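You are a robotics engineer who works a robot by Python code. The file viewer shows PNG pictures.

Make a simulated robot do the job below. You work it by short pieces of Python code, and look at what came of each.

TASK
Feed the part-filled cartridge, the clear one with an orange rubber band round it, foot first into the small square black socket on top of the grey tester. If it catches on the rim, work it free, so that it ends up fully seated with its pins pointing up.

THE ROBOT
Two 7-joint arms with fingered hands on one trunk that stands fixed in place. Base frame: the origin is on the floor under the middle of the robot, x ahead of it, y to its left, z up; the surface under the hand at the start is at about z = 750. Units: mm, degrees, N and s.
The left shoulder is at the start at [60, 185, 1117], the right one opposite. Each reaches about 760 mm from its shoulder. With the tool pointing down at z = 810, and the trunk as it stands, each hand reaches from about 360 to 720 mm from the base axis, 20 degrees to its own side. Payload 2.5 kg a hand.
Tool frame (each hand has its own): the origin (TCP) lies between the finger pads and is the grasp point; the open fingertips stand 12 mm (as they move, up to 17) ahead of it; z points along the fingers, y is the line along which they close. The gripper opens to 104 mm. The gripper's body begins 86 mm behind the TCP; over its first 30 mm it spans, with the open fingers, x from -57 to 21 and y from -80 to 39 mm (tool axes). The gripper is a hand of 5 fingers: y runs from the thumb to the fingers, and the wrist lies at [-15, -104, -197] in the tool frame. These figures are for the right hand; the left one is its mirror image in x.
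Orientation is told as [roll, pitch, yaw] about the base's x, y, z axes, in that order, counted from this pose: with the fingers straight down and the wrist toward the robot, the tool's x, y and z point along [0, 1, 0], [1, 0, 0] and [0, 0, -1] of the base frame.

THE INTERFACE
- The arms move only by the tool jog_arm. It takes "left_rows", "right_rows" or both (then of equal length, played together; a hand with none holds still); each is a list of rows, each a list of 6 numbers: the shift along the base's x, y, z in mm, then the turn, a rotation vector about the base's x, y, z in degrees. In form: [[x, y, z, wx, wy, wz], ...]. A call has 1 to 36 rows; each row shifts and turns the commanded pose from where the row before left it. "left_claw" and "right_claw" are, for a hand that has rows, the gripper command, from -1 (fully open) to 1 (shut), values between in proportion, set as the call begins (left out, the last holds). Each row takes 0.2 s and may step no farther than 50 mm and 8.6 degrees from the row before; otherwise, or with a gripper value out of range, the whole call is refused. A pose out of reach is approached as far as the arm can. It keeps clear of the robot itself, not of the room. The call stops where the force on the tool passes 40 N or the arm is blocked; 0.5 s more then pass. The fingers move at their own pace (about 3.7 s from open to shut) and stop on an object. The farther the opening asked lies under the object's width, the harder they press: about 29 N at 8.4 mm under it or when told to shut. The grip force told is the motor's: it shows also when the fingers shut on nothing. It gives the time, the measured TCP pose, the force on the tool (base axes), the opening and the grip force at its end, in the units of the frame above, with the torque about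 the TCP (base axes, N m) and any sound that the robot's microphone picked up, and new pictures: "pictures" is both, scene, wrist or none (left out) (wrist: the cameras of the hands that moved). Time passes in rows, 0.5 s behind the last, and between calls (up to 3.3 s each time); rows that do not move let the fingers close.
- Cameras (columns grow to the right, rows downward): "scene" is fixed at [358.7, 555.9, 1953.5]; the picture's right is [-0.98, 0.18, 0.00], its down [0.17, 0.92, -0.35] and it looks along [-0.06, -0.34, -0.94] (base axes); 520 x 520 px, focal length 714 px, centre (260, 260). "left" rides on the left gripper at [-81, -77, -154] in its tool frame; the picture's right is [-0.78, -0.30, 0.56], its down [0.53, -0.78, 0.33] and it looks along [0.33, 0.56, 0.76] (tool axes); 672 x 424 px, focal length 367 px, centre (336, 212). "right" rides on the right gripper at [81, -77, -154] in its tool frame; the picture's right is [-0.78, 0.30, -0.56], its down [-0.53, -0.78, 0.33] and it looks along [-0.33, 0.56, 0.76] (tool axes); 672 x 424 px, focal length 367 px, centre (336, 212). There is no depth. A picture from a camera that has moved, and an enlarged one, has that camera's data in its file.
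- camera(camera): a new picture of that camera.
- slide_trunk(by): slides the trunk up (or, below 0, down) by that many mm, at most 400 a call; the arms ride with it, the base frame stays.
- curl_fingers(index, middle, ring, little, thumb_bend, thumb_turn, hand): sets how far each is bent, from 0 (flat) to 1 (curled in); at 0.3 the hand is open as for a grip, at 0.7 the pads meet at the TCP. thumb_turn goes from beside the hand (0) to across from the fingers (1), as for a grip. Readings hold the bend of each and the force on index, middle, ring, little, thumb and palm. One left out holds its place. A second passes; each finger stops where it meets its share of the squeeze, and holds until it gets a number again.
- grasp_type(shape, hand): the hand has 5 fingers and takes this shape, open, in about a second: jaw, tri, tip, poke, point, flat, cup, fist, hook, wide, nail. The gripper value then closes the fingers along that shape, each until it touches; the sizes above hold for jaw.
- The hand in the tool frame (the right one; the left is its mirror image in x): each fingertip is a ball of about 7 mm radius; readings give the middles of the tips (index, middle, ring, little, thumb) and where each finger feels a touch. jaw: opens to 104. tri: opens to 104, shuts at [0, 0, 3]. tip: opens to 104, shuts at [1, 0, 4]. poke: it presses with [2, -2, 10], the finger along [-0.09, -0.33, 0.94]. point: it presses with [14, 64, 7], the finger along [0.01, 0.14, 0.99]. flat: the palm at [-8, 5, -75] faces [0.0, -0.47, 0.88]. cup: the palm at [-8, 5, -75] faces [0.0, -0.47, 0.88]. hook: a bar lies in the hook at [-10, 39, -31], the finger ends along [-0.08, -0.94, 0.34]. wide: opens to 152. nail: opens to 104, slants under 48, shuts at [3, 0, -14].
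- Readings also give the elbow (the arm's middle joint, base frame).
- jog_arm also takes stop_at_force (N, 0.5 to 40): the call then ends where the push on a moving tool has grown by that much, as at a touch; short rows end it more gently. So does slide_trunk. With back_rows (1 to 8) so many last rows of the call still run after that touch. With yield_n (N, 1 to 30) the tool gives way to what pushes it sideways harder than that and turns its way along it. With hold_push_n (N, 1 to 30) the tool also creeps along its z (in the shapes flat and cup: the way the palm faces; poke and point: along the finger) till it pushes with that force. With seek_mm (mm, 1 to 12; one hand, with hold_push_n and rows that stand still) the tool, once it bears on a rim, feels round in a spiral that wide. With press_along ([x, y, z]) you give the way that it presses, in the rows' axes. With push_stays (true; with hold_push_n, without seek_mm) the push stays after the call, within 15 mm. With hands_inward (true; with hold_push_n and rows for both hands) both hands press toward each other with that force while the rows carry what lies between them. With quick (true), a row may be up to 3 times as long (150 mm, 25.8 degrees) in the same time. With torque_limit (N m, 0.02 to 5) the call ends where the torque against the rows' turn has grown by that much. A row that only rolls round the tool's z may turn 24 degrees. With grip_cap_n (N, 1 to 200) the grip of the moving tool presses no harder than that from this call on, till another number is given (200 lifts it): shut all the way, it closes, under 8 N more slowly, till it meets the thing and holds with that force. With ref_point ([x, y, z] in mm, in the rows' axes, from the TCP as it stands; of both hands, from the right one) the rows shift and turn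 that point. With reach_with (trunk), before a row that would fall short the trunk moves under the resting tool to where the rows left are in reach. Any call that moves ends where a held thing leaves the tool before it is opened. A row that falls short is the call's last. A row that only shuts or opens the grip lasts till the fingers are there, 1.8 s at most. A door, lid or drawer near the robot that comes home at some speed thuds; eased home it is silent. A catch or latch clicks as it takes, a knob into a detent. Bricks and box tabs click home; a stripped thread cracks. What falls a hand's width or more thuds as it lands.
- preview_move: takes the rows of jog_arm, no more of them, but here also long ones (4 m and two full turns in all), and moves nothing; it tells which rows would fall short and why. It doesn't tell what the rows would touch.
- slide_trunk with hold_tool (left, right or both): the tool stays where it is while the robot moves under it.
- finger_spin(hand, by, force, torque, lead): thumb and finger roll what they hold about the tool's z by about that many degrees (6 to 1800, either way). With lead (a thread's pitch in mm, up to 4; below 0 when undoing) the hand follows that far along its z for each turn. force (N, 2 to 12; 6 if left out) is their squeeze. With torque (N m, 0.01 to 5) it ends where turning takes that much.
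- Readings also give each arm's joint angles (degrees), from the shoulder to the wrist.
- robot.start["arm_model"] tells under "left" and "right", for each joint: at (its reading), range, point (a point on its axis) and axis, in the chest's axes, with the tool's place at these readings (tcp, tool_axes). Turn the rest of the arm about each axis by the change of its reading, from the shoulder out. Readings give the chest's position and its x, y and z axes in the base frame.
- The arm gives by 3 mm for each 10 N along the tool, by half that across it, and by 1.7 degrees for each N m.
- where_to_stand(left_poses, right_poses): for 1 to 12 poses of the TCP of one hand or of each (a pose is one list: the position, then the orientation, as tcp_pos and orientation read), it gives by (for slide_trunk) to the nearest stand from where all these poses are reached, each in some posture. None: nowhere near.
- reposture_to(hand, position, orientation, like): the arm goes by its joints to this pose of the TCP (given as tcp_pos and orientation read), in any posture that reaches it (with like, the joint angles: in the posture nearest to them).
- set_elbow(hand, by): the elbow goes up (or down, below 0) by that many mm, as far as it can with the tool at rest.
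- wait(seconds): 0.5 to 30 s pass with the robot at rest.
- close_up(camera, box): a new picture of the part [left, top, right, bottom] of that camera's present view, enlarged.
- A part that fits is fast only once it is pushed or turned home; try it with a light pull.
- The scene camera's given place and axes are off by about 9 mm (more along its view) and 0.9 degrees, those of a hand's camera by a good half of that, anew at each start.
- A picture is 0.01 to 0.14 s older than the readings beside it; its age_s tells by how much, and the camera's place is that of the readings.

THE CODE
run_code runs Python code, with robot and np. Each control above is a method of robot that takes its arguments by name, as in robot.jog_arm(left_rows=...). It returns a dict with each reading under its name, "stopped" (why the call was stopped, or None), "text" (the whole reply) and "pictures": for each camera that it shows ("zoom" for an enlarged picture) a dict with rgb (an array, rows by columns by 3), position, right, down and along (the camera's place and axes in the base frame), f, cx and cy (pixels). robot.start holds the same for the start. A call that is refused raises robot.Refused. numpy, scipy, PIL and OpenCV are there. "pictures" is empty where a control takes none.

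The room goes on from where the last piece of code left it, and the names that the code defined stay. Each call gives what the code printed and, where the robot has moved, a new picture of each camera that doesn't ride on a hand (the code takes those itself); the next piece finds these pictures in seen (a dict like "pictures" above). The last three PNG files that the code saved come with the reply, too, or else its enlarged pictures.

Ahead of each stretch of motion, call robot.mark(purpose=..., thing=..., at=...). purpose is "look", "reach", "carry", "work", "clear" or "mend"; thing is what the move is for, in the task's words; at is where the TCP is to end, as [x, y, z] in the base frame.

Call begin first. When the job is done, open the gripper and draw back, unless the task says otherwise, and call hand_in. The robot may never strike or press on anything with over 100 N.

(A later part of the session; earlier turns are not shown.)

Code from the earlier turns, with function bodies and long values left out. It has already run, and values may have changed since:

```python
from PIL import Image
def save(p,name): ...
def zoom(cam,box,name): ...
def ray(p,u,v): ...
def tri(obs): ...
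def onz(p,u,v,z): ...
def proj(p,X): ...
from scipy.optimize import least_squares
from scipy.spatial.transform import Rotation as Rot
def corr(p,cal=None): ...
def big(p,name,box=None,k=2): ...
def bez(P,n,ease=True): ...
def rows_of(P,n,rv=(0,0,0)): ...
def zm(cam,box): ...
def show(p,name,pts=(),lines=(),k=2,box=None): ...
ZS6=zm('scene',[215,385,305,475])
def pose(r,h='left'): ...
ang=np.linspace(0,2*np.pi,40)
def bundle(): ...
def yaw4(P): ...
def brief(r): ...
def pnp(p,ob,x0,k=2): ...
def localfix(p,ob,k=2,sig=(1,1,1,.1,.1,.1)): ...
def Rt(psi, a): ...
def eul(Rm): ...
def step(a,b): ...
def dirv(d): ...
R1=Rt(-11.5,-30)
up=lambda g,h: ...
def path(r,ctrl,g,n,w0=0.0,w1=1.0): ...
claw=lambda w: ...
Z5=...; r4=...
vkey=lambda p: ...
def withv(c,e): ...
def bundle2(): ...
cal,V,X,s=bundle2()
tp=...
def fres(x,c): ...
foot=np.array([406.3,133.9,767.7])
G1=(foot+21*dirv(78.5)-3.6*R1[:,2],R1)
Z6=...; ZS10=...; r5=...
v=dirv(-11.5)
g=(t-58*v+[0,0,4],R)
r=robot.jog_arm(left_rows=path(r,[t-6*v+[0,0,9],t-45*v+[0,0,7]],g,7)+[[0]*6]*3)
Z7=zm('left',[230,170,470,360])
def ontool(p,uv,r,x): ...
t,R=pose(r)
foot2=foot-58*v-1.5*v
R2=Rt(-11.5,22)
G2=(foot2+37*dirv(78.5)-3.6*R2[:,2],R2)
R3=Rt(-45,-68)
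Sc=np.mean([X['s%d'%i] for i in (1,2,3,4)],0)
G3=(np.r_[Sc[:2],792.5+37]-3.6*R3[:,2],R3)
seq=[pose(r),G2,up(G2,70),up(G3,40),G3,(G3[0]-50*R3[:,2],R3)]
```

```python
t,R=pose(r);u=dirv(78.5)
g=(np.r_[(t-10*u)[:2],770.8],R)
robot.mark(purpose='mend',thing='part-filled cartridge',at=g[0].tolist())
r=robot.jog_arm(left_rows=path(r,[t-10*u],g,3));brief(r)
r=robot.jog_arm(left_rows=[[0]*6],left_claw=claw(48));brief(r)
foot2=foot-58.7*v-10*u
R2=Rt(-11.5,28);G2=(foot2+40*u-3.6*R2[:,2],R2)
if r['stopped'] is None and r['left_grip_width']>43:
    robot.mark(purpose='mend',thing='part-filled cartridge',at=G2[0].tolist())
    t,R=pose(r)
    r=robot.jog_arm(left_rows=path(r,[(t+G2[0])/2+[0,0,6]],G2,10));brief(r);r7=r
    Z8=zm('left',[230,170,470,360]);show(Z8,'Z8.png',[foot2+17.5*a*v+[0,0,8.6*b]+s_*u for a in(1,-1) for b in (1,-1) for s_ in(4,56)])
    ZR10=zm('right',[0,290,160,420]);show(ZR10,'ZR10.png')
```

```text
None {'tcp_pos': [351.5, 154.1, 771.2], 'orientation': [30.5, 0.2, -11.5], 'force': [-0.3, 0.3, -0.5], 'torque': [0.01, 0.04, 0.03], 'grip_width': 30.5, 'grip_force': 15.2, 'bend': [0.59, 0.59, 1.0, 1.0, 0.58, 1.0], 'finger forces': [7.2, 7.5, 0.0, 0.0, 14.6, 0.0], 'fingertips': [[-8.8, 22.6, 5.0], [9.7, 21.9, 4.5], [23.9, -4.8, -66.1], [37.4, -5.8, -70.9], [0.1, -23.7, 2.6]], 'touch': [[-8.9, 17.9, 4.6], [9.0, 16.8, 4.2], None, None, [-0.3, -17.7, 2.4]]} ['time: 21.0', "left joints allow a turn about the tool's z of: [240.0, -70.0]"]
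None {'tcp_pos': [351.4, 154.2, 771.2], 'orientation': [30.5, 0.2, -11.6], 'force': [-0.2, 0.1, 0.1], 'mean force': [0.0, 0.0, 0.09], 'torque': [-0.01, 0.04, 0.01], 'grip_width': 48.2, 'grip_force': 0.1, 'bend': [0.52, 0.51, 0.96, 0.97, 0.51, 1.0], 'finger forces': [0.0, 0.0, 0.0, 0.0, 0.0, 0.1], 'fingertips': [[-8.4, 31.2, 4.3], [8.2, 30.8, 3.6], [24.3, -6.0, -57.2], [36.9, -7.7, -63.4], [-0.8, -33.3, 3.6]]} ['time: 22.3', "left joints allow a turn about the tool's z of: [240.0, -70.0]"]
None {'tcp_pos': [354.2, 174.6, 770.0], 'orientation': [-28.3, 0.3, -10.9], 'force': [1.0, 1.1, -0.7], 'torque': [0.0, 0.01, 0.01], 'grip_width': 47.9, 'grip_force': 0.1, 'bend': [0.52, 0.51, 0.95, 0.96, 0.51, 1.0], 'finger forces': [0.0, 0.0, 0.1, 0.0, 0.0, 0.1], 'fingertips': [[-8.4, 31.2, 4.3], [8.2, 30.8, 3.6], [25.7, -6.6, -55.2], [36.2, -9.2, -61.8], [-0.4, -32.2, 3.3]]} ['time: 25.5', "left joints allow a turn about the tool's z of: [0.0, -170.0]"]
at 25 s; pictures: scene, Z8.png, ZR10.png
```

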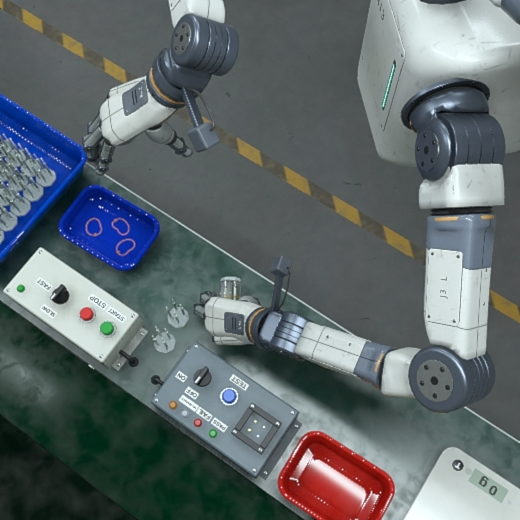

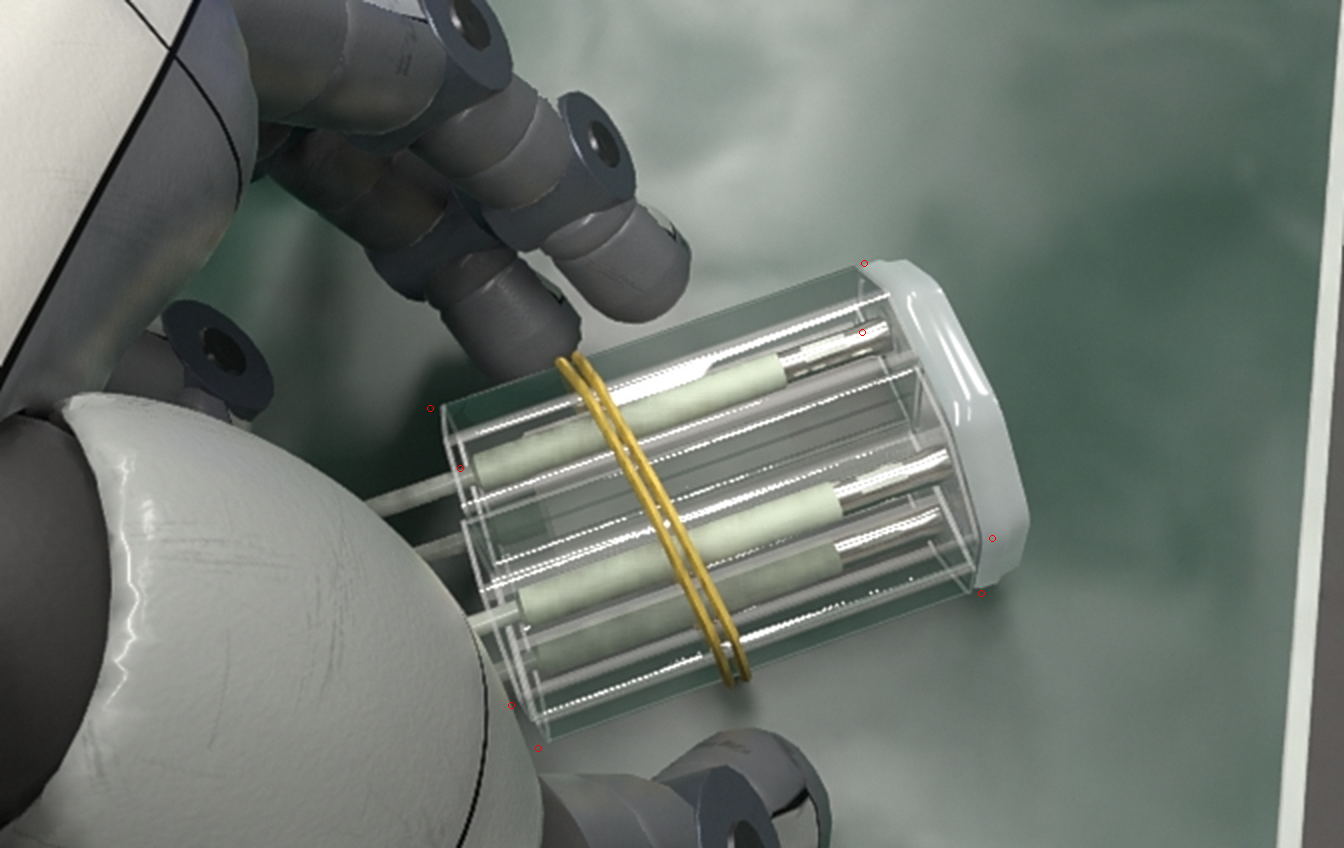

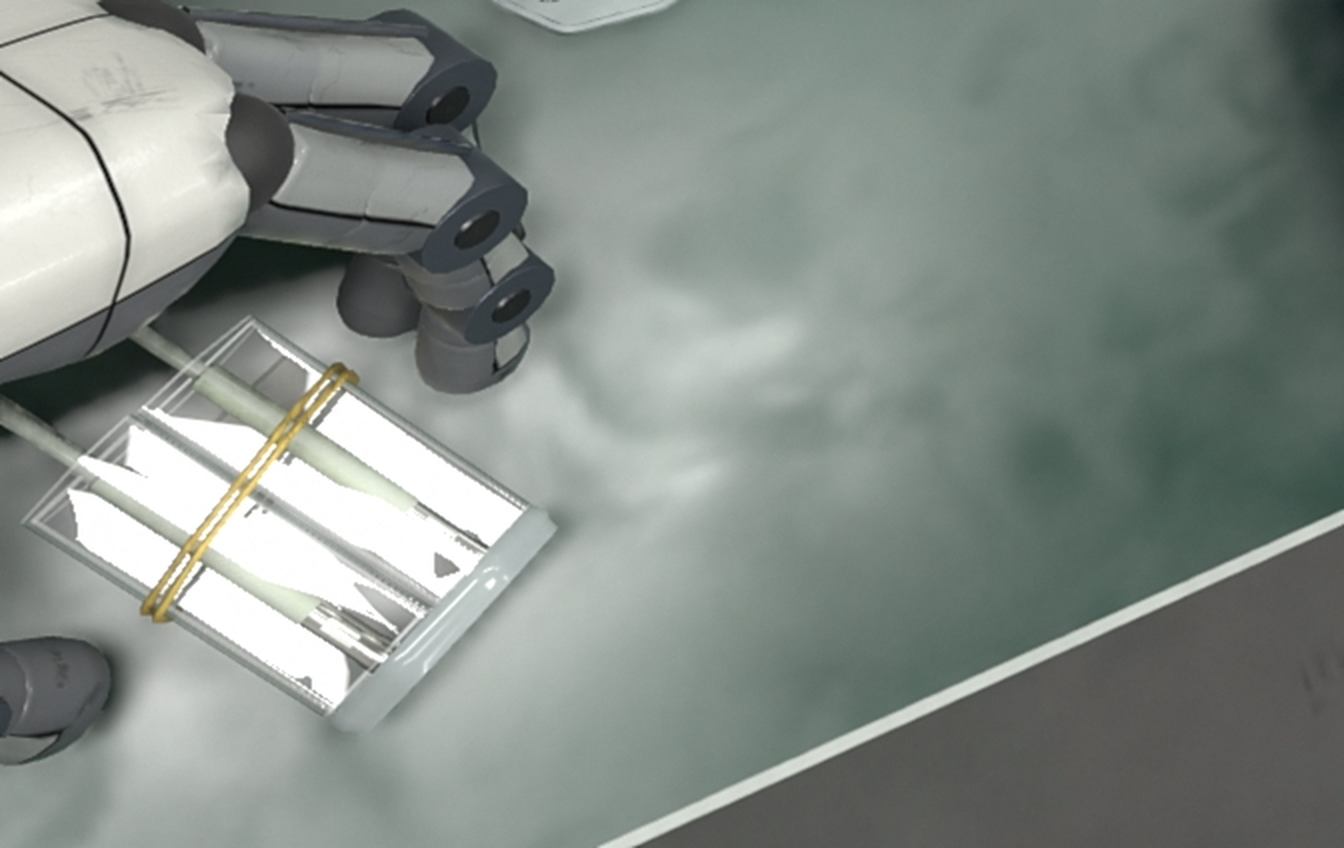

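```python
print(r['left_joint angles'],r['left_elbow'])
r=robot.jog_arm(left_rows=[[0,0,1,0,0,0]]+[[0]*6]*5,left_claw=claw(26),grip_cap_n=18);brief(r);r8=r
Z9=zm('left',[230,170,470,360]);show(Z9,'Z9.png',[foot2+17.5*a*v+[0,0,8.6*b]+s_*u for a in(1,-1) for b in (1,-1) for s_ in(4,56)])
ZR11=zm('right',[0,290,160,420]);show(ZR11,'ZR11.png')
t,R=pose(r)
for q in r['left_touch']:
    if q: d=t+R@np.array(q)-foot2;print(d@u,d@v,d[2])
```

```text
[17.3, 65.2, -64.8, 100.3, 60.9, -9.9, 30.8] [108.2, 421.2, 1097.5]
None {'tcp_pos': [354.1, 176.0, 772.7], 'orientation': [-28.2, 0.0, -10.9], 'force': [0.0, 0.4, -0.8], 'mean force': [-0.04, -0.16, 0.04], 'torque': [0.0, -0.02, 0.02], 'grip_width': 31.6, 'grip_force': 18.2, 'bend': [0.58, 0.58, 1.0, 1.0, 0.58, 1.0], 'finger forces': [7.2, 8.2, 0.0, 0.0, 15.5, 0.1], 'fingertips': [[-9.1, 22.7, 3.9], [7.5, 22.4, 2.6], [25.1, -4.4, -64.6], [36.8, -5.1, -70.8], [0.5, -21.8, 3.0]], 'touch': [[-9.0, 17.6, 4.1], [8.4, 17.8, 2.2], None, None, [-0.2, -16.9, 3.0]]} ['time: 27.8', "left joints allow a turn about the tool's z of: [0.0, -170.0]"]
31.16347921776309 16.85692337941412 5.639612730354997
47.397210054039995 16.886928899917137 -0.9082940194430194
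39.07702514663482 -17.7278418697692 2.4505997967788744
at 28 s; pictures: scene, Z9.png, ZR11.png
```

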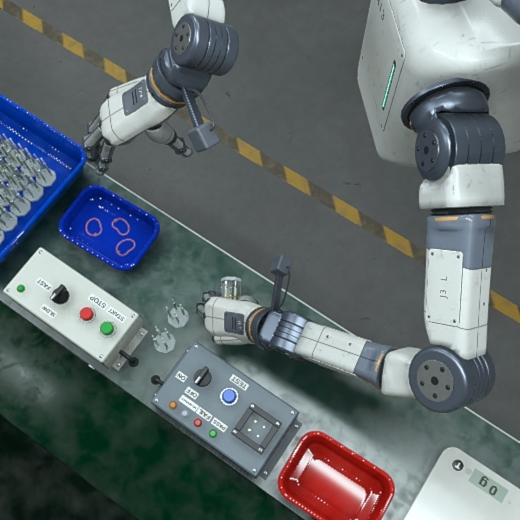

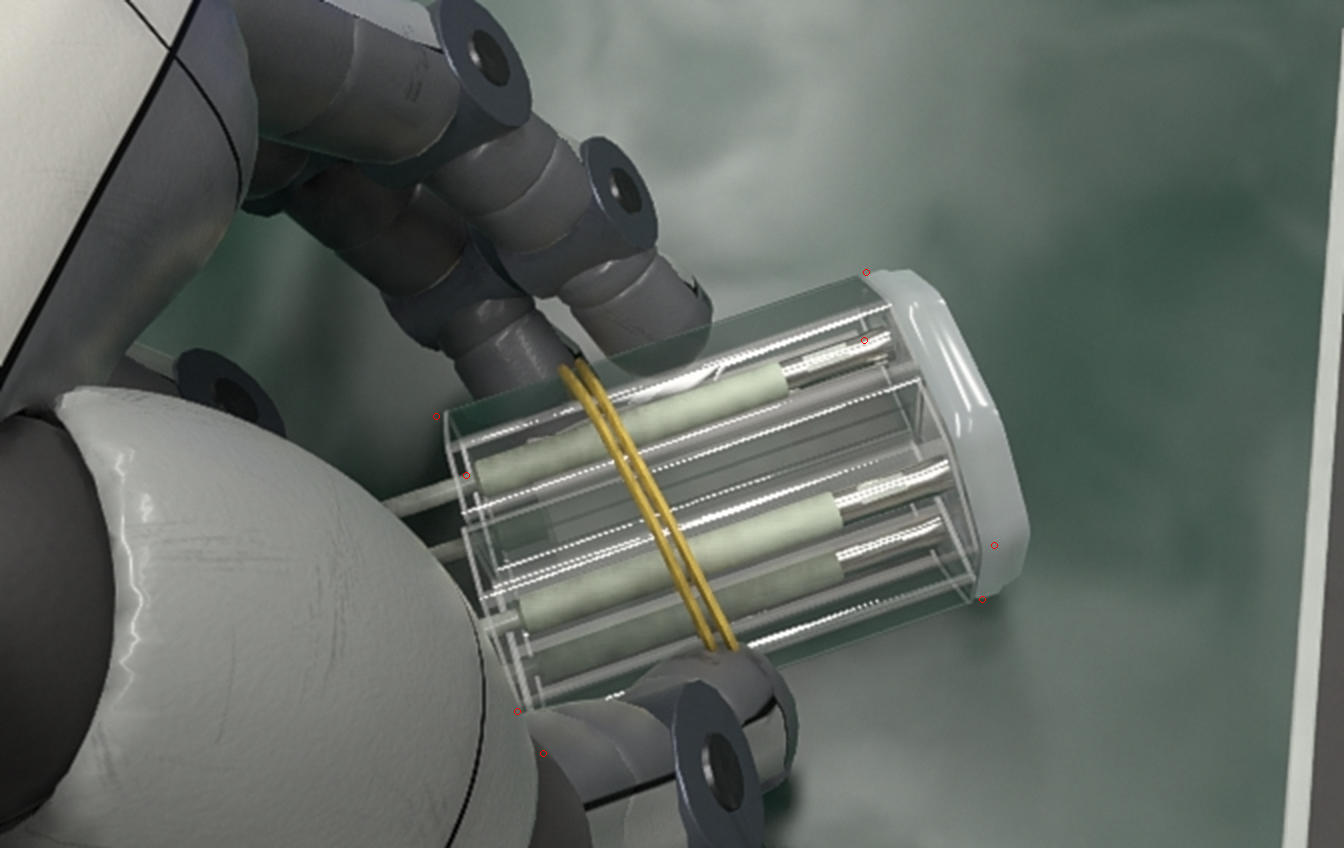

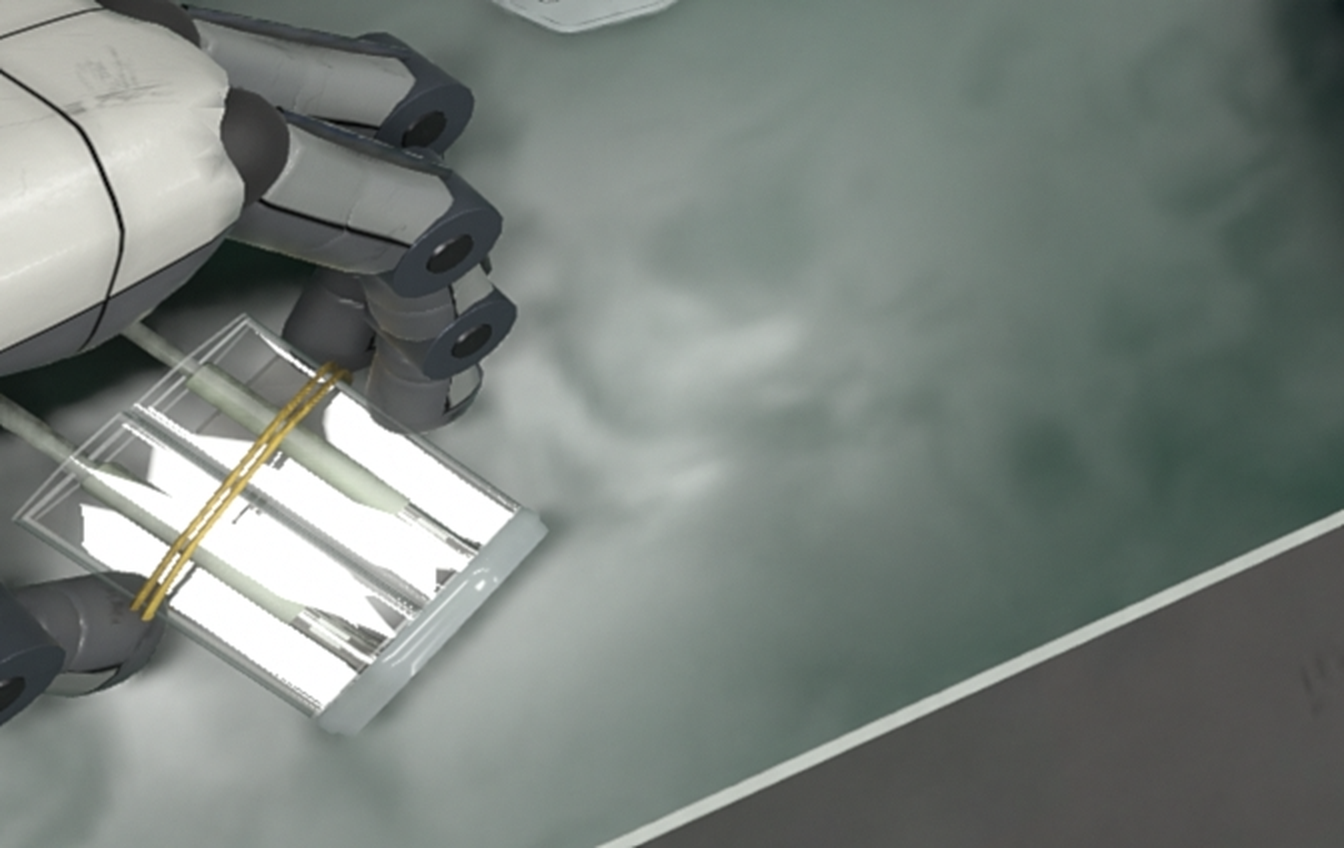

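```python
t,R=pose(r8)
Ro=np.stack([v,np.cross(u,v),u],1);fo=foot2-0.5*v+0.5*u+[0,0,0.5]
OR=R.T@Ro;Ot=R.T@(fo-t);print(Ot,OR)
Rgoal=Rot.from_euler('z',-45.1,degrees=True).as_matrix()
def tool_for(fp,Rg=Rgoal):
    Rr=Rg@OR.T;return (np.array(fp)-Rr@Ot,Rr)
H=tool_for([Sc[0],Sc[1],816]);print(H[0],eul(H[1]))
rows=path(r,[[350,175,850],[320,280,875],[343,392,885]],H,26,0.06,0.94)
tt,RR=t.copy(),R.copy()
for i,q in enumerate(rows):
    tt=tt+q[:3];RR=Rot.from_rotvec(q[3:],degrees=True).as_matrix()@RR
    cs=np.array([tt+RR@(Ot+OR@[19*np.cos(a),19*np.sin(a),0]) for a in ang])
    print(i+1,tt,'foot low %.0f sum %.0f'%(cs[:,2].min(),(cs[:,0]+cs[:,1]).max()),'wrist',np.round(tt+RR@[15,-104,-197]),'cam',np.round(tt+RR@[-81,-77,-154]),'%.1f'%np.linalg.norm(q[3:]))
pv=robot.preview_move(left_rows=rows+[[0,0,-26,0,0,0]])['text'];print(pv)
if pv.startswith('every row') and max(np.linalg.norm(q[3:]) for q in rows)<8.5:
    robot.mark(purpose='carry',thing='part-filled cartridge',at=H[0].tolist())
    r=robot.jog_arm(left_rows=rows[:7]);brief(r)
    Z10=zm('left',[230,170,470,360])
    Image.fromarray(np.dstack([Z9['rgb'][...,1],Z10['rgb'][...,1],Z10['rgb'][...,1]])).resize((1344,848)).save('d.png')
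```

```text
[-33.43  -0.08  23.03] [[-0.01  0.47  0.88]
 [ 1.    0.    0.01]
 [ 0.    0.88 -0.47]]
[346.73 398.49 856.35] [ 61.8  -0.6 -45.1]
1 [353.68 176.2  779.17] foot low 756 sum 497 wrist [272. 300. 946.] cam [278. 192. 953.] 0.0
2 [353.02 177.17 786.52] foot low 763 sum 498 wrist [271. 301. 953.] cam [278. 193. 961.] 0.0
3 [352.09 179.21 794.48] foot low 770 sum 499 wrist [269. 301. 962.] cam [275. 193. 968.] 1.1
4 [350.86 182.58 802.81] foot low 777 sum 501 wrist [266. 299. 973.] cam [271. 191. 975.] 2.4
5 [349.37 187.5  811.25] foot low 784 sum 504 wrist [262. 298. 985.] cam [265. 189. 982.] 3.0
6 [347.66 194.12 819.62] foot low 790 sum 509 wrist [258. 297. 996.] cam [259. 189. 988.] 3.5
7 [345.8  202.49 827.71] foot low 796 sum 516 wrist [ 252.  297. 1007.] cam [252. 189. 992.] 4.1
8 [343.89 212.6  835.37] foot low 801 sum 526 wrist [ 245.  296. 1017.] cam [243. 190. 995.] 4.6
9 [342.04 224.32 842.48] foot low 806 sum 538 wrist [ 238.  297. 1026.] cam [234. 193. 996.] 5.1
10 [340.33 237.48 848.93] foot low 810 sum 552 wrist [ 230.  298. 1033.] cam [225. 197. 995.] 5.5
11 [338.89 251.81 854.65] foot low 813 sum 569 wrist [ 221.  300. 1038.] cam [216. 202. 991.] 5.8
12 [337.77 266.99 859.58] foot low 816 sum 587 wrist [ 213.  302. 1041.] cam [207. 209. 985.] 6.1
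13 [337.05 282.66 863.69] foot low 819 sum 607 wrist [ 204.  305. 1042.] cam [198. 218. 977.] 6.2
14 [336.75 298.42 866.96] foot low 821 sum 628 wrist [ 196.  309. 1040.] cam [191. 228. 967.] 6.2
15 [336.86 313.9  869.4 ] foot low 823 sum 650 wrist [ 188.  313. 1035.] cam [184. 240. 956.] 6.1
16 [337.36 328.7  871.01] foot low 824 sum 671 wrist [ 180.  319. 1030.] cam [179. 252. 944.] 5.8
17 [338.18 342.5  871.83] foot low 826 sum 691 wrist [ 174.  324. 1022.] cam [175. 265. 931.] 5.5
18 [339.24 355.   871.9 ] foot low 826 sum 709 wrist [ 169.  330. 1014.] cam [172. 278. 919.] 5.1
19 [340.46 365.98 871.29] foot low 827 sum 726 wrist [ 164.  335. 1005.] cam [170. 290. 906.] 4.6
20 [341.73 375.29 870.07] foot low 826 sum 741 wrist [161. 340. 996.] cam [169. 300. 895.] 4.1
21 [342.96 382.87 868.33] foot low 826 sum 753 wrist [158. 345. 987.] cam [168. 310. 885.] 3.5
22 [344.09 388.75 866.18] foot low 825 sum 763 wrist [156. 348. 979.] cam [168. 318. 875.] 3.0
23 [345.04 393.05 863.77] foot low 823 sum 770 wrist [154. 351. 971.] cam [168. 324. 867.] 2.4
24 [345.8  395.93 861.22] foot low 821 sum 775 wrist [154. 353. 966.] cam [168. 328. 862.] 1.1
25 [346.36 397.65 858.69] foot low 818 sum 777 wrist [154. 355. 964.] cam [169. 329. 859.] 0.0
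26 [346.73 398.49 856.35] foot low 816 sum 778 wrist [155. 355. 962.] cam [169. 330. 857.] 0.0
every row is in reach
left fingertips at the last pose, as now bent (base frame): [[363.0, 382.0, 820.0], [368.0, 387.0, 835.0], [311.0, 371.0, 882.0], [311.0, 372.0, 895.0], [333.0, 416.0, 828.0]]
None {'tcp_pos': [347.3, 203.1, 827.1], 'orientation': [-15.3, -3.4, -15.7], 'force': [0.2, -0.3, -0.6], 'torque': [-0.02, 0.02, 0.01], 'grip_width': 31.6, 'grip_force': 17.6, 'bend': [0.58, 0.58, 1.0, 1.0, 0.58, 1.0], 'finger forces': [7.2, 8.1, 0.1, 0.1, 15.4, 0.1], 'fingertips': [[-9.1, 22.7, 3.9], [7.5, 22.4, 2.6], [26.6, -4.4, -64.4], [36.8, -5.1, -70.8], [0.5, -21.8, 3.0]], 'touch': [[-9.6, 17.9, 3.7], [8.7, 18.0, 2.8], None, None, [0.0, -17.0, 3.2]]} ['time: 29.7', "left joints allow a turn about the tool's z of: [0.0, -140.0]"]
at 30 s; pictures: scene, d.png
```

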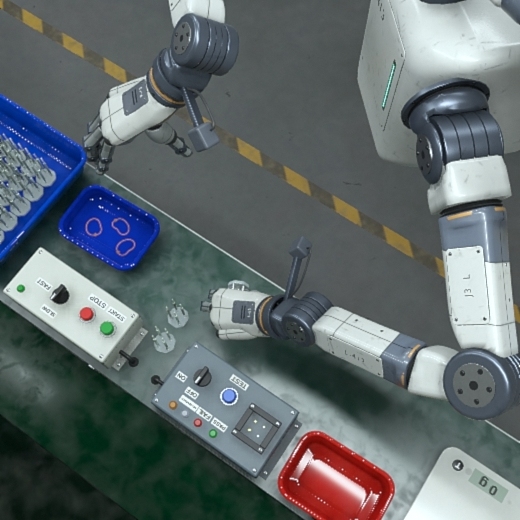

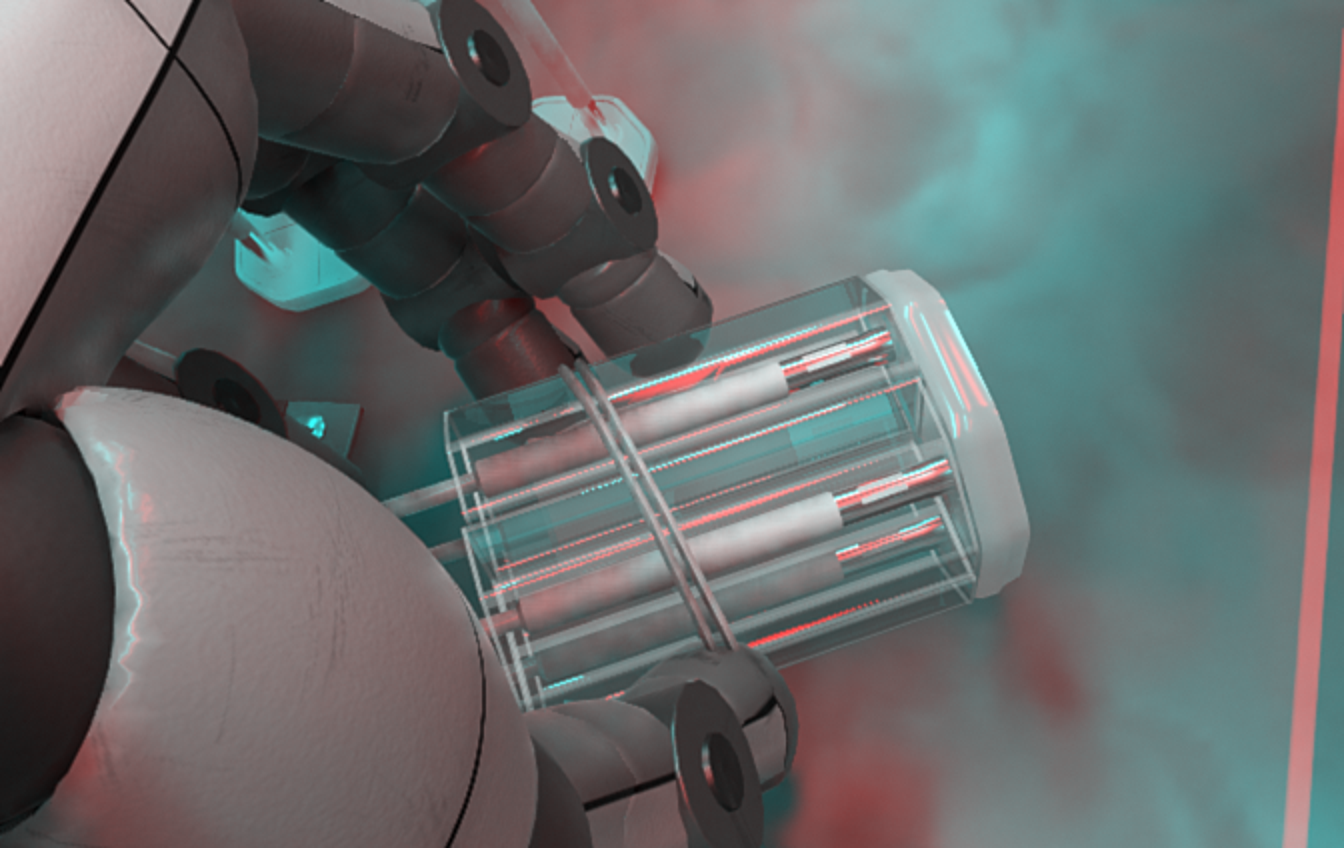

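```python
r=robot.jog_arm(left_rows=rows[7:],pictures='wrist');brief(r);r9=r
L11=r['pictures']['left'];L11['cam']='L';save(L11,'L11.png')
def octa(a=17.5,b=8.6): return np.array([[a,-b],[a,b],[b,a],[-b,a],[-a,b],[-a,-b],[-b,-a],[b,-a],[a,-b]])
def objlines(fp,Rm):
    L=[[fp+Rm@[x,y,z] for x,y in octa()] for z in (4,55.5)]
    L+=[[fp+Rm@[8.15*a,8.15*b,z] for z in (55,73.5)] for a in(1,-1) for b in(1,-1)]
    return L
def socklines(z=802.6): return [[np.r_[Sc[:2],z]+Rgoal@[w*a,w*b,0] for a,b in[(1,1),(1,-1),(-1,-1),(-1,1),(1,1)]] for w in (19.2,29.3)]
t,R=pose(r);fp=t+R@Ot;print(fp,R@OR)
Z11=zm('left',[270,190,510,380]);show(Z11,'Z11.png',[X['s%d'%i] for i in (1,2,3,4)],objlines(fp,R@OR)+socklines())
ZS11=zm('scene',[212,385,302,475]);show(ZS11,'ZS11.png',[X['s%d'%i] for i in (1,2,3,4)],objlines(fp,R@OR)+socklines())
```

```text
None {'tcp_pos': [346.1, 398.3, 854.9], 'orientation': [61.6, -0.4, -45.2], 'force': [0.5, 0.2, -0.2], 'torque': [0.01, 0.02, 0.0], 'grip_width': 31.3, 'grip_force': 18.4, 'bend': [0.58, 0.58, 1.0, 1.0, 0.58, 1.0], 'finger forces': [8.0, 8.3, 0.0, 0.0, 16.3, 0.0], 'fingertips': [[-7.4, 23.3, 3.6], [7.5, 22.4, 2.6], [24.9, -4.0, -65.5], [36.8, -5.1, -70.8], [-0.9, -21.3, 1.6]], 'touch': [[-8.0, 18.8, 3.3], [7.6, 18.1, 2.6], None, None, [-1.5, -16.7, 2.3]]} ['time: 33.8', "left joints allow a turn about the tool's z of: [40.0, -220.0]"]
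[349.34 401.23 814.54] [[ 0.7   0.71  0.  ]
 [-0.71  0.7  -0.  ]
 [-0.   -0.    1.  ]]
at 34 s; pictures: scene, L11.png, Z11.png, ZS11.png
```

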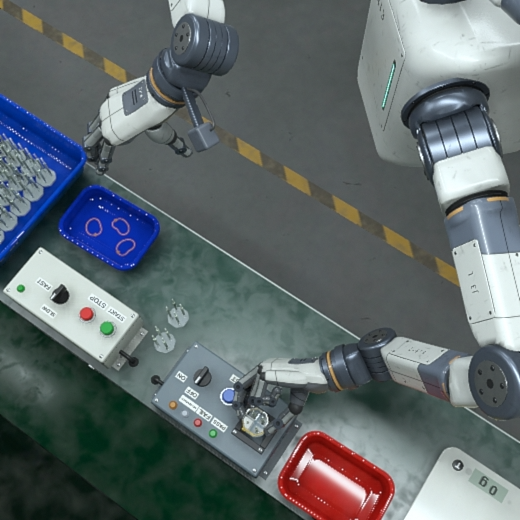

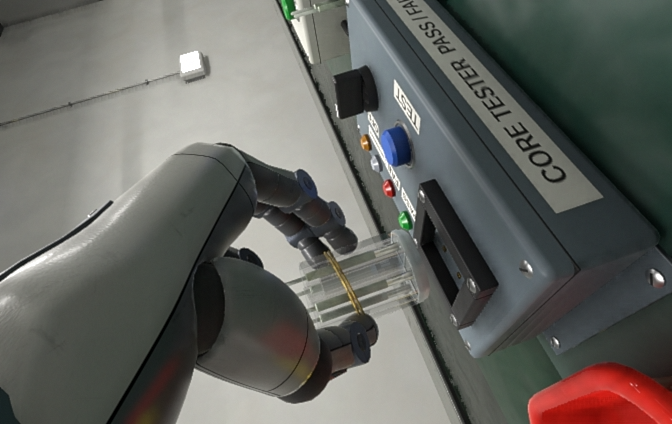

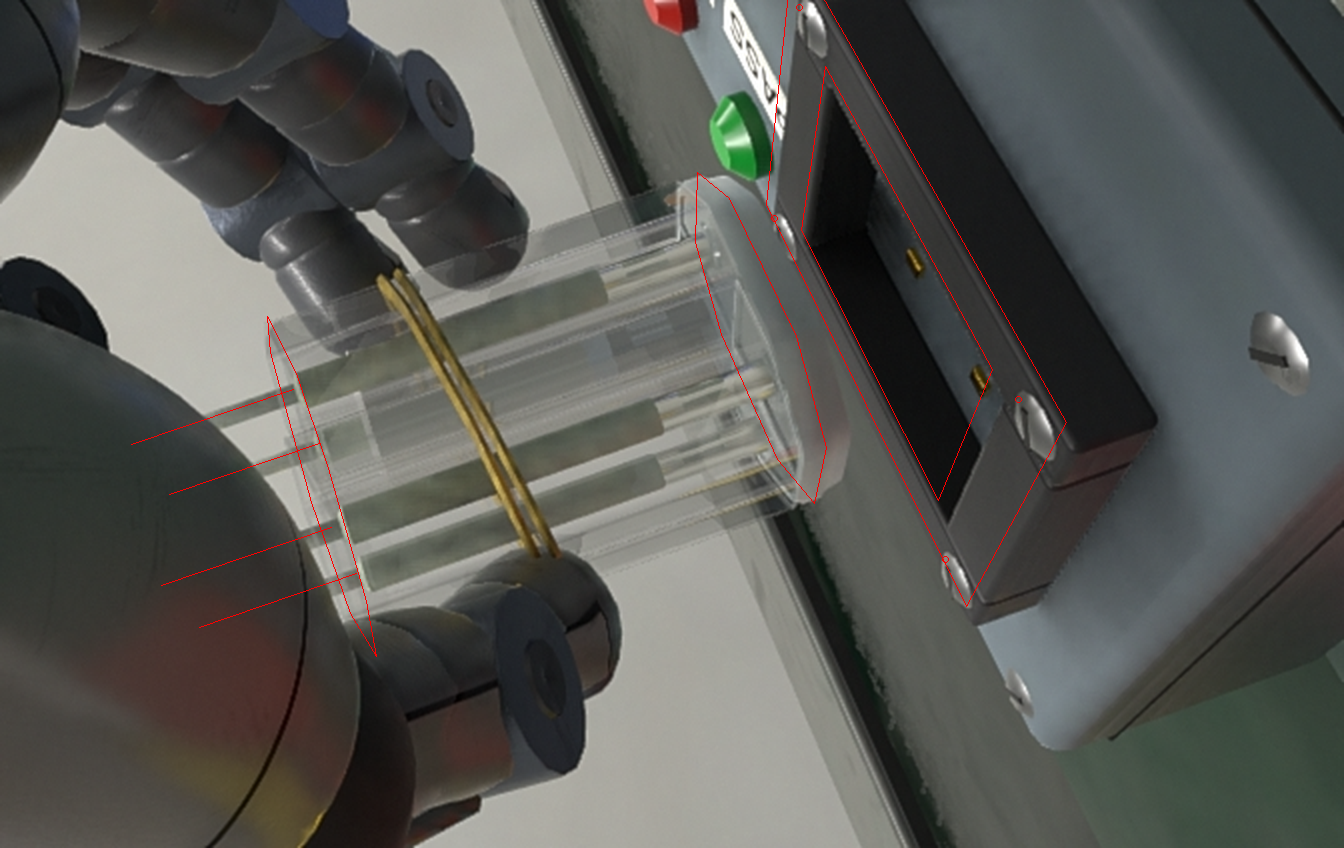

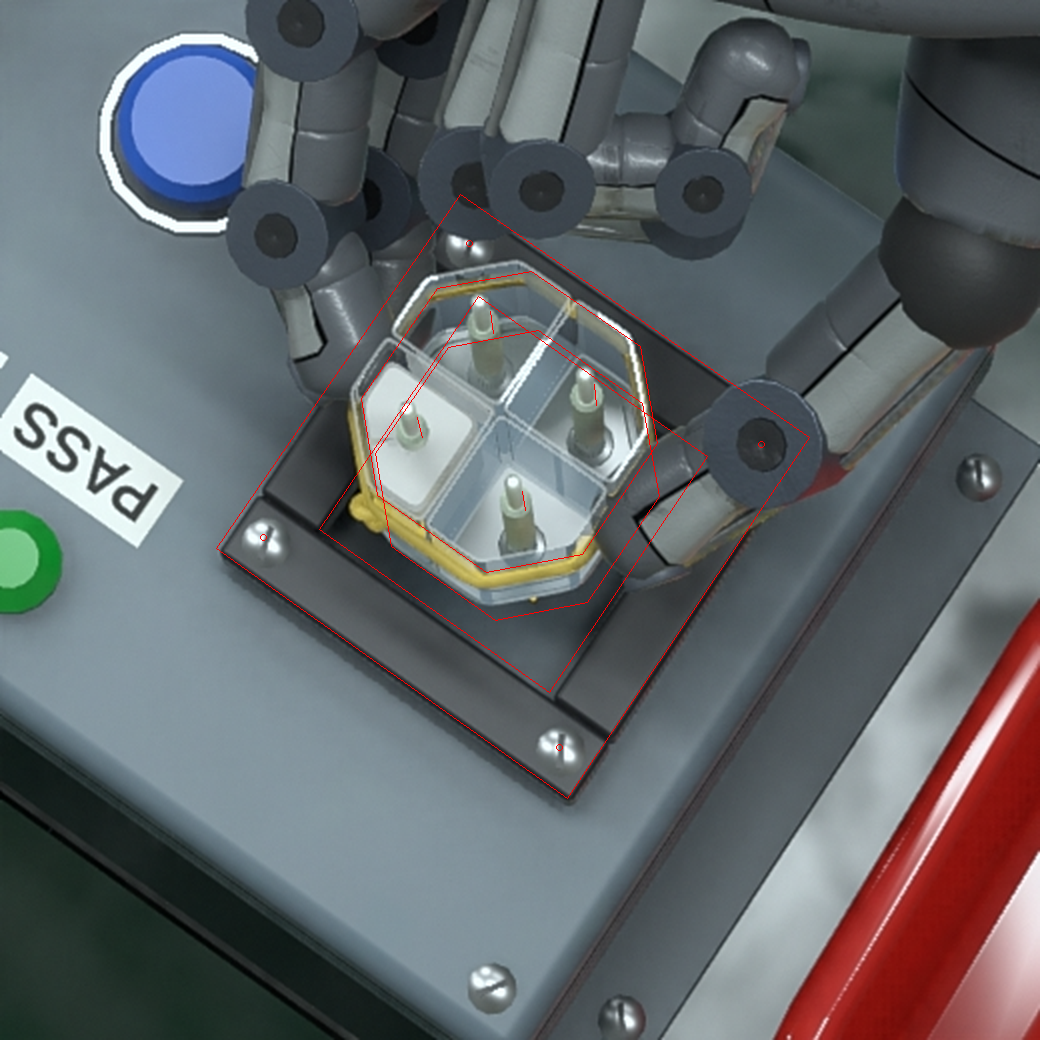

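```python
c11=localfix(Z11,{'s4':(809,29),'s1':(783,238),'s3':(1030,427),'s2':(954,582),'t3':(1015,694)},sig=(1.5,1.5,1.5,.15,.15,.15))
cs11=localfix(ZS11,{'s1':(264,540),'s2':(559,749),'t3':(492,988)},sig=(1,1,.01,.001,.001,.001))
p_=8.15
obS=[((p_,-p_,73.5),(479,303)),((-p_,-p_,73.5),(584,373)),((p_,p_,73.5),(408,409)),((-p_,p_,73.5),(513,482)),((0,0,55.5),(501,412)),((-p_,-p_,4.5),(590,441)),((-8.6,17.5,4),(488,604)),((-17.5,8.6,4),(581,586)),((17.5,-8.6,4),(438,333)),((8.6,-17.5,4),(528,317))]
obL=[((p_,-p_,53),(297,395)),((-p_,-p_,53),(344,526)),((-p_,p_,53),(367,574)),((p_,-p_,18.5),(601,288)),((-p_,-p_,18.5),(657,419)),((-p_,p_,18.5),(659,471))]
def fitobj(sets,x0):
    def res(x):
        Rm=Rot.from_rotvec(x[3:],degrees=True).as_matrix()@Rgoal
        return np.concatenate([proj(c,x[:3]+Rm@np.array(P))-np.array(uv)/2 for c,ob in sets for P,uv in ob])
    s=least_squares(res,np.r_[x0,0,0,0]);return s.x,s.fun
xo,f=fitobj([(cs11,obS),(c11,obL)],fp);print(xo,f)
cs6=corr(ZS6)
inner=np.array([onz(cs6,a/2,b/2,802.3) for a,b in[(443,301),(679,465),(521,697),(285,531)]]);print(inner,inner.mean(0),np.linalg.norm(inner-np.roll(inner,1,0),axis=1),Sc)
print(np.mean([X['c%d'%i] for i in(1,2,3,4)],0))
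```

```text
fix [ 0.64 -2.5   0.75 -0.36  0.1   0.06] 5.009672992782498
fix [ 0.05 -0.2   0.   -0.   -0.   -0.  ] 0.7003343235519424
[350.16 398.89 815.4   -0.78   0.45   0.57] [ 0.59  0.01  0.76  1.06  0.18  0.61  0.47  0.47 -0.41 -0.63  1.05  0.72
  0.32  0.67 -0.4   0.54  0.05  0.07  0.35 -0.88  3.47 -2.58 -0.4   0.14
  0.84 -0.25 -1.28  0.05 -2.17 -0.68 -1.75  0.6 ]
[[350.44 374.77 802.3 ]
 [322.47 402.71 802.3 ]
 [349.49 429.33 802.3 ]
 [377.34 401.58 802.3 ]] [349.93 402.1  802.3 ] [37.98 39.54 37.93 39.32] [350.16 401.43 803.71]
[350.01 401.8  794.14]
at 34 s; pictures: none, as the robot has not moved
```

```python
t,R=pose(r9);Sxy=np.array([350.1,401.7])
d=np.r_[Sxy-xo[:2],-9.0];wv=-xo[3:]
robot.mark(purpose='carry',thing='part-filled cartridge',at=(t+d).tolist())
rows=[[d[0]*a,d[1]*a,d[2]*b,*(wv*a)] for a,b in[(.5,.3),(.35,.4),(.15,.3)]]
r=robot.jog_arm(left_rows=rows,ref_point=(xo[:3]-t).tolist());brief(r);r10=r
fpx=np.r_[Sxy,806.0]
Z12=zm('left',[270,170,510,380]);show(Z12,'Z12.png',[X['s%d'%i] for i in (1,2,3,4)],objlines(fpx,Rgoal)+socklines())
ZS12=zm('scene',[212,385,302,475]);show(ZS12,'ZS12.png',[X['s%d'%i] for i in (1,2,3,4)],objlines(fpx,Rgoal)+socklines(),k=3,box=(90,90,430,420))
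```

```text
None {'tcp_pos': [347.0, 400.6, 846.5], 'orientation': [62.7, -0.2, -45.5], 'force': [-1.0, -0.5, -1.0], 'torque': [0.0, -0.03, 0.0], 'grip_width': 31.3, 'grip_force': 17.9, 'bend': [0.58, 0.58, 1.0, 1.0, 0.58, 1.0], 'finger forces': [8.0, 8.4, 0.0, 0.0, 16.3, 0.0], 'fingertips': [[-7.4, 23.3, 3.6], [7.5, 22.4, 2.6], [24.9, -4.0, -65.5], [36.8, -5.1, -70.8], [-0.9, -21.3, 1.6]], 'touch': [[-8.2, 18.2, 3.5], [8.1, 17.9, 3.2], None, None, [-0.4, -16.7, 2.3]]} ['time: 34.8', "left joints allow a turn about the tool's z of: [40.0, -220.0]"]
at 35 s; pictures: scene, Z12.png, ZS12.png
```

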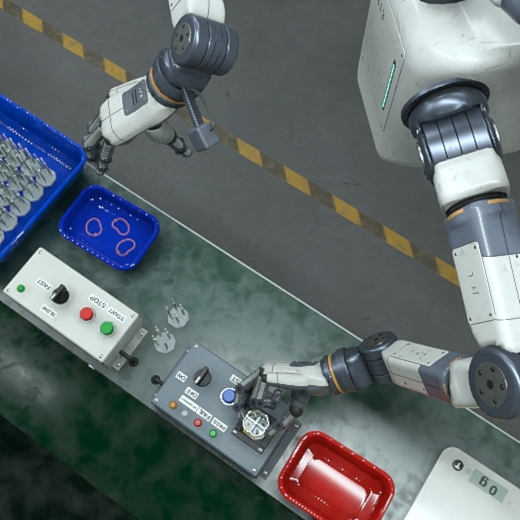

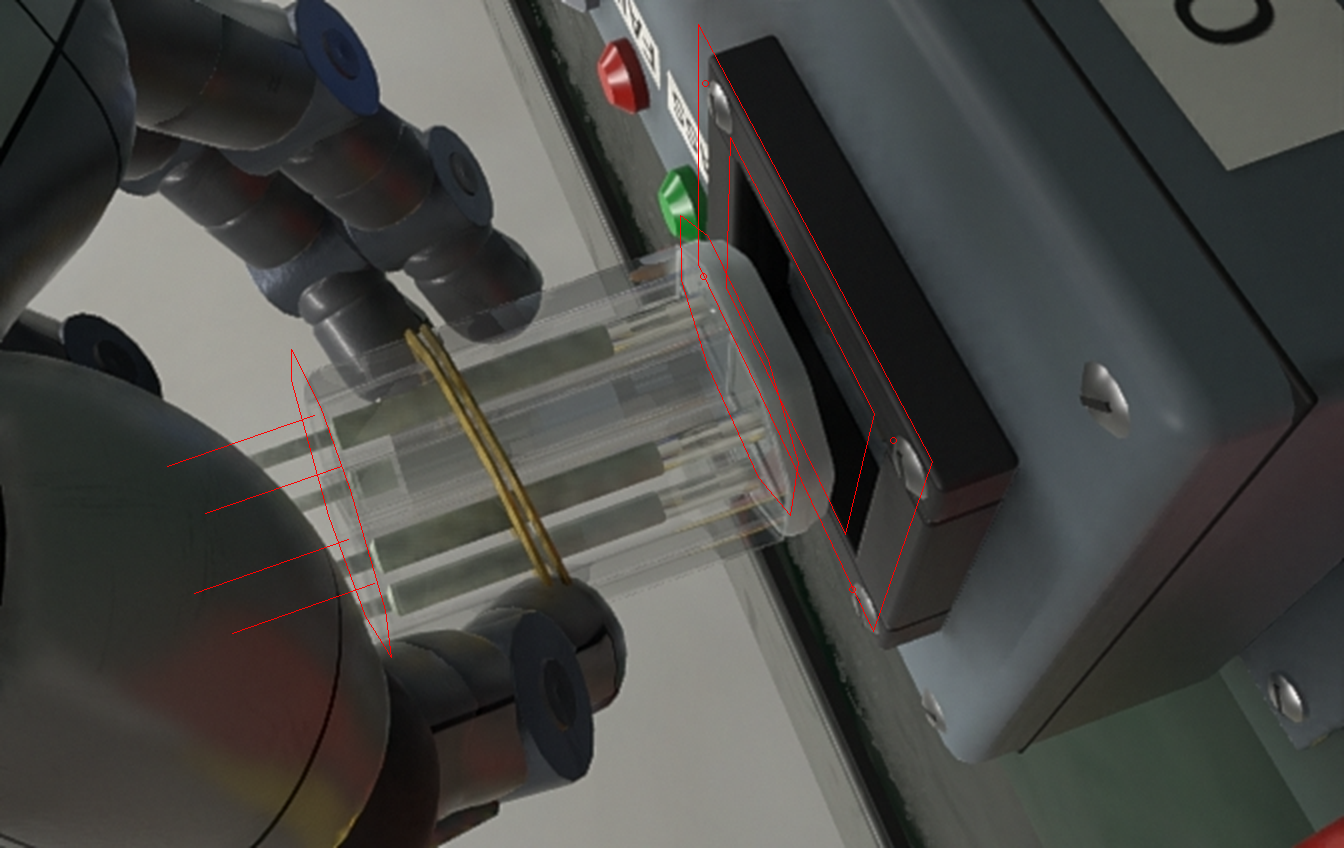

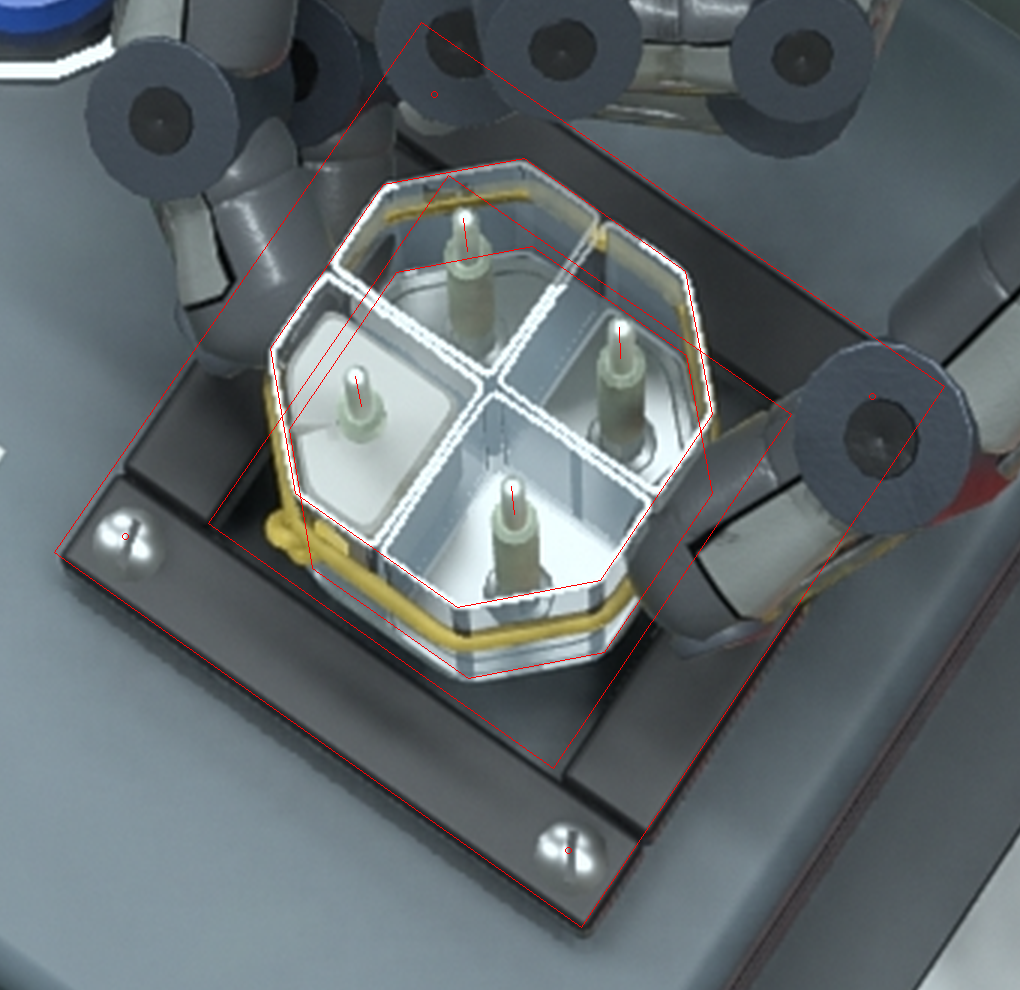

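```python
t,R=pose(r)
robot.mark(purpose='work',thing='part-filled cartridge into the socket',at=[t[0],t[1],832.5])
r=robot.jog_arm(left_rows=[[0,0,-z,0,0,0] for z in (2.5,2.5,2.5,2,2,1.5,1,1,1,0.7)],stop_at_force=4);brief(r);r11=r
fpx=np.r_[Sxy,792.5]
Z13=zm('left',[270,170,510,380]);show(Z13,'Z13.png')
ZS13=zm('scene',[212,385,302,475]);show(ZS13,'ZS13.png',[],objlines(fpx,Rgoal),k=3,box=(90,90,430,420))
```

```text
stopped in row 8 (left hand): the force on the tool changed by as much as was asked; the commanded pose now lies on the row's line, as far along as the tool got {'tcp_pos': [348.1, 401.6, 834.8], 'orientation': [62.7, -0.2, -45.5], 'force': [-0.6, -0.1, 0.7], 'torque': [0.0, 0.02, 0.02], 'grip_width': 31.6, 'grip_force': 17.8, 'bend': [0.59, 0.58, 1.0, 1.0, 0.58, 1.0], 'finger forces': [7.9, 7.9, 0.0, 0.1, 16.2, 0.1], 'fingertips': [[-8.9, 21.8, 3.5], [8.9, 22.5, 3.5], [24.9, -4.0, -65.5], [36.8, -5.1, -70.8], [0.6, -22.3, 1.5]], 'touch': [[-9.5, 18.3, 2.6], [8.6, 17.8, 3.4], None, None, [0.9, -17.8, 2.3]]} ['time: 37.0', "left joints allow a turn about the tool's z of: [40.0, -210.0]", "stopped in row 8 (left hand): the force on the tool changed by as much as was asked; the commanded pose now lies on the row's line, as far along as the tool got"]
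at 37 s; pictures: scene, Z13.png, ZS13.png
```

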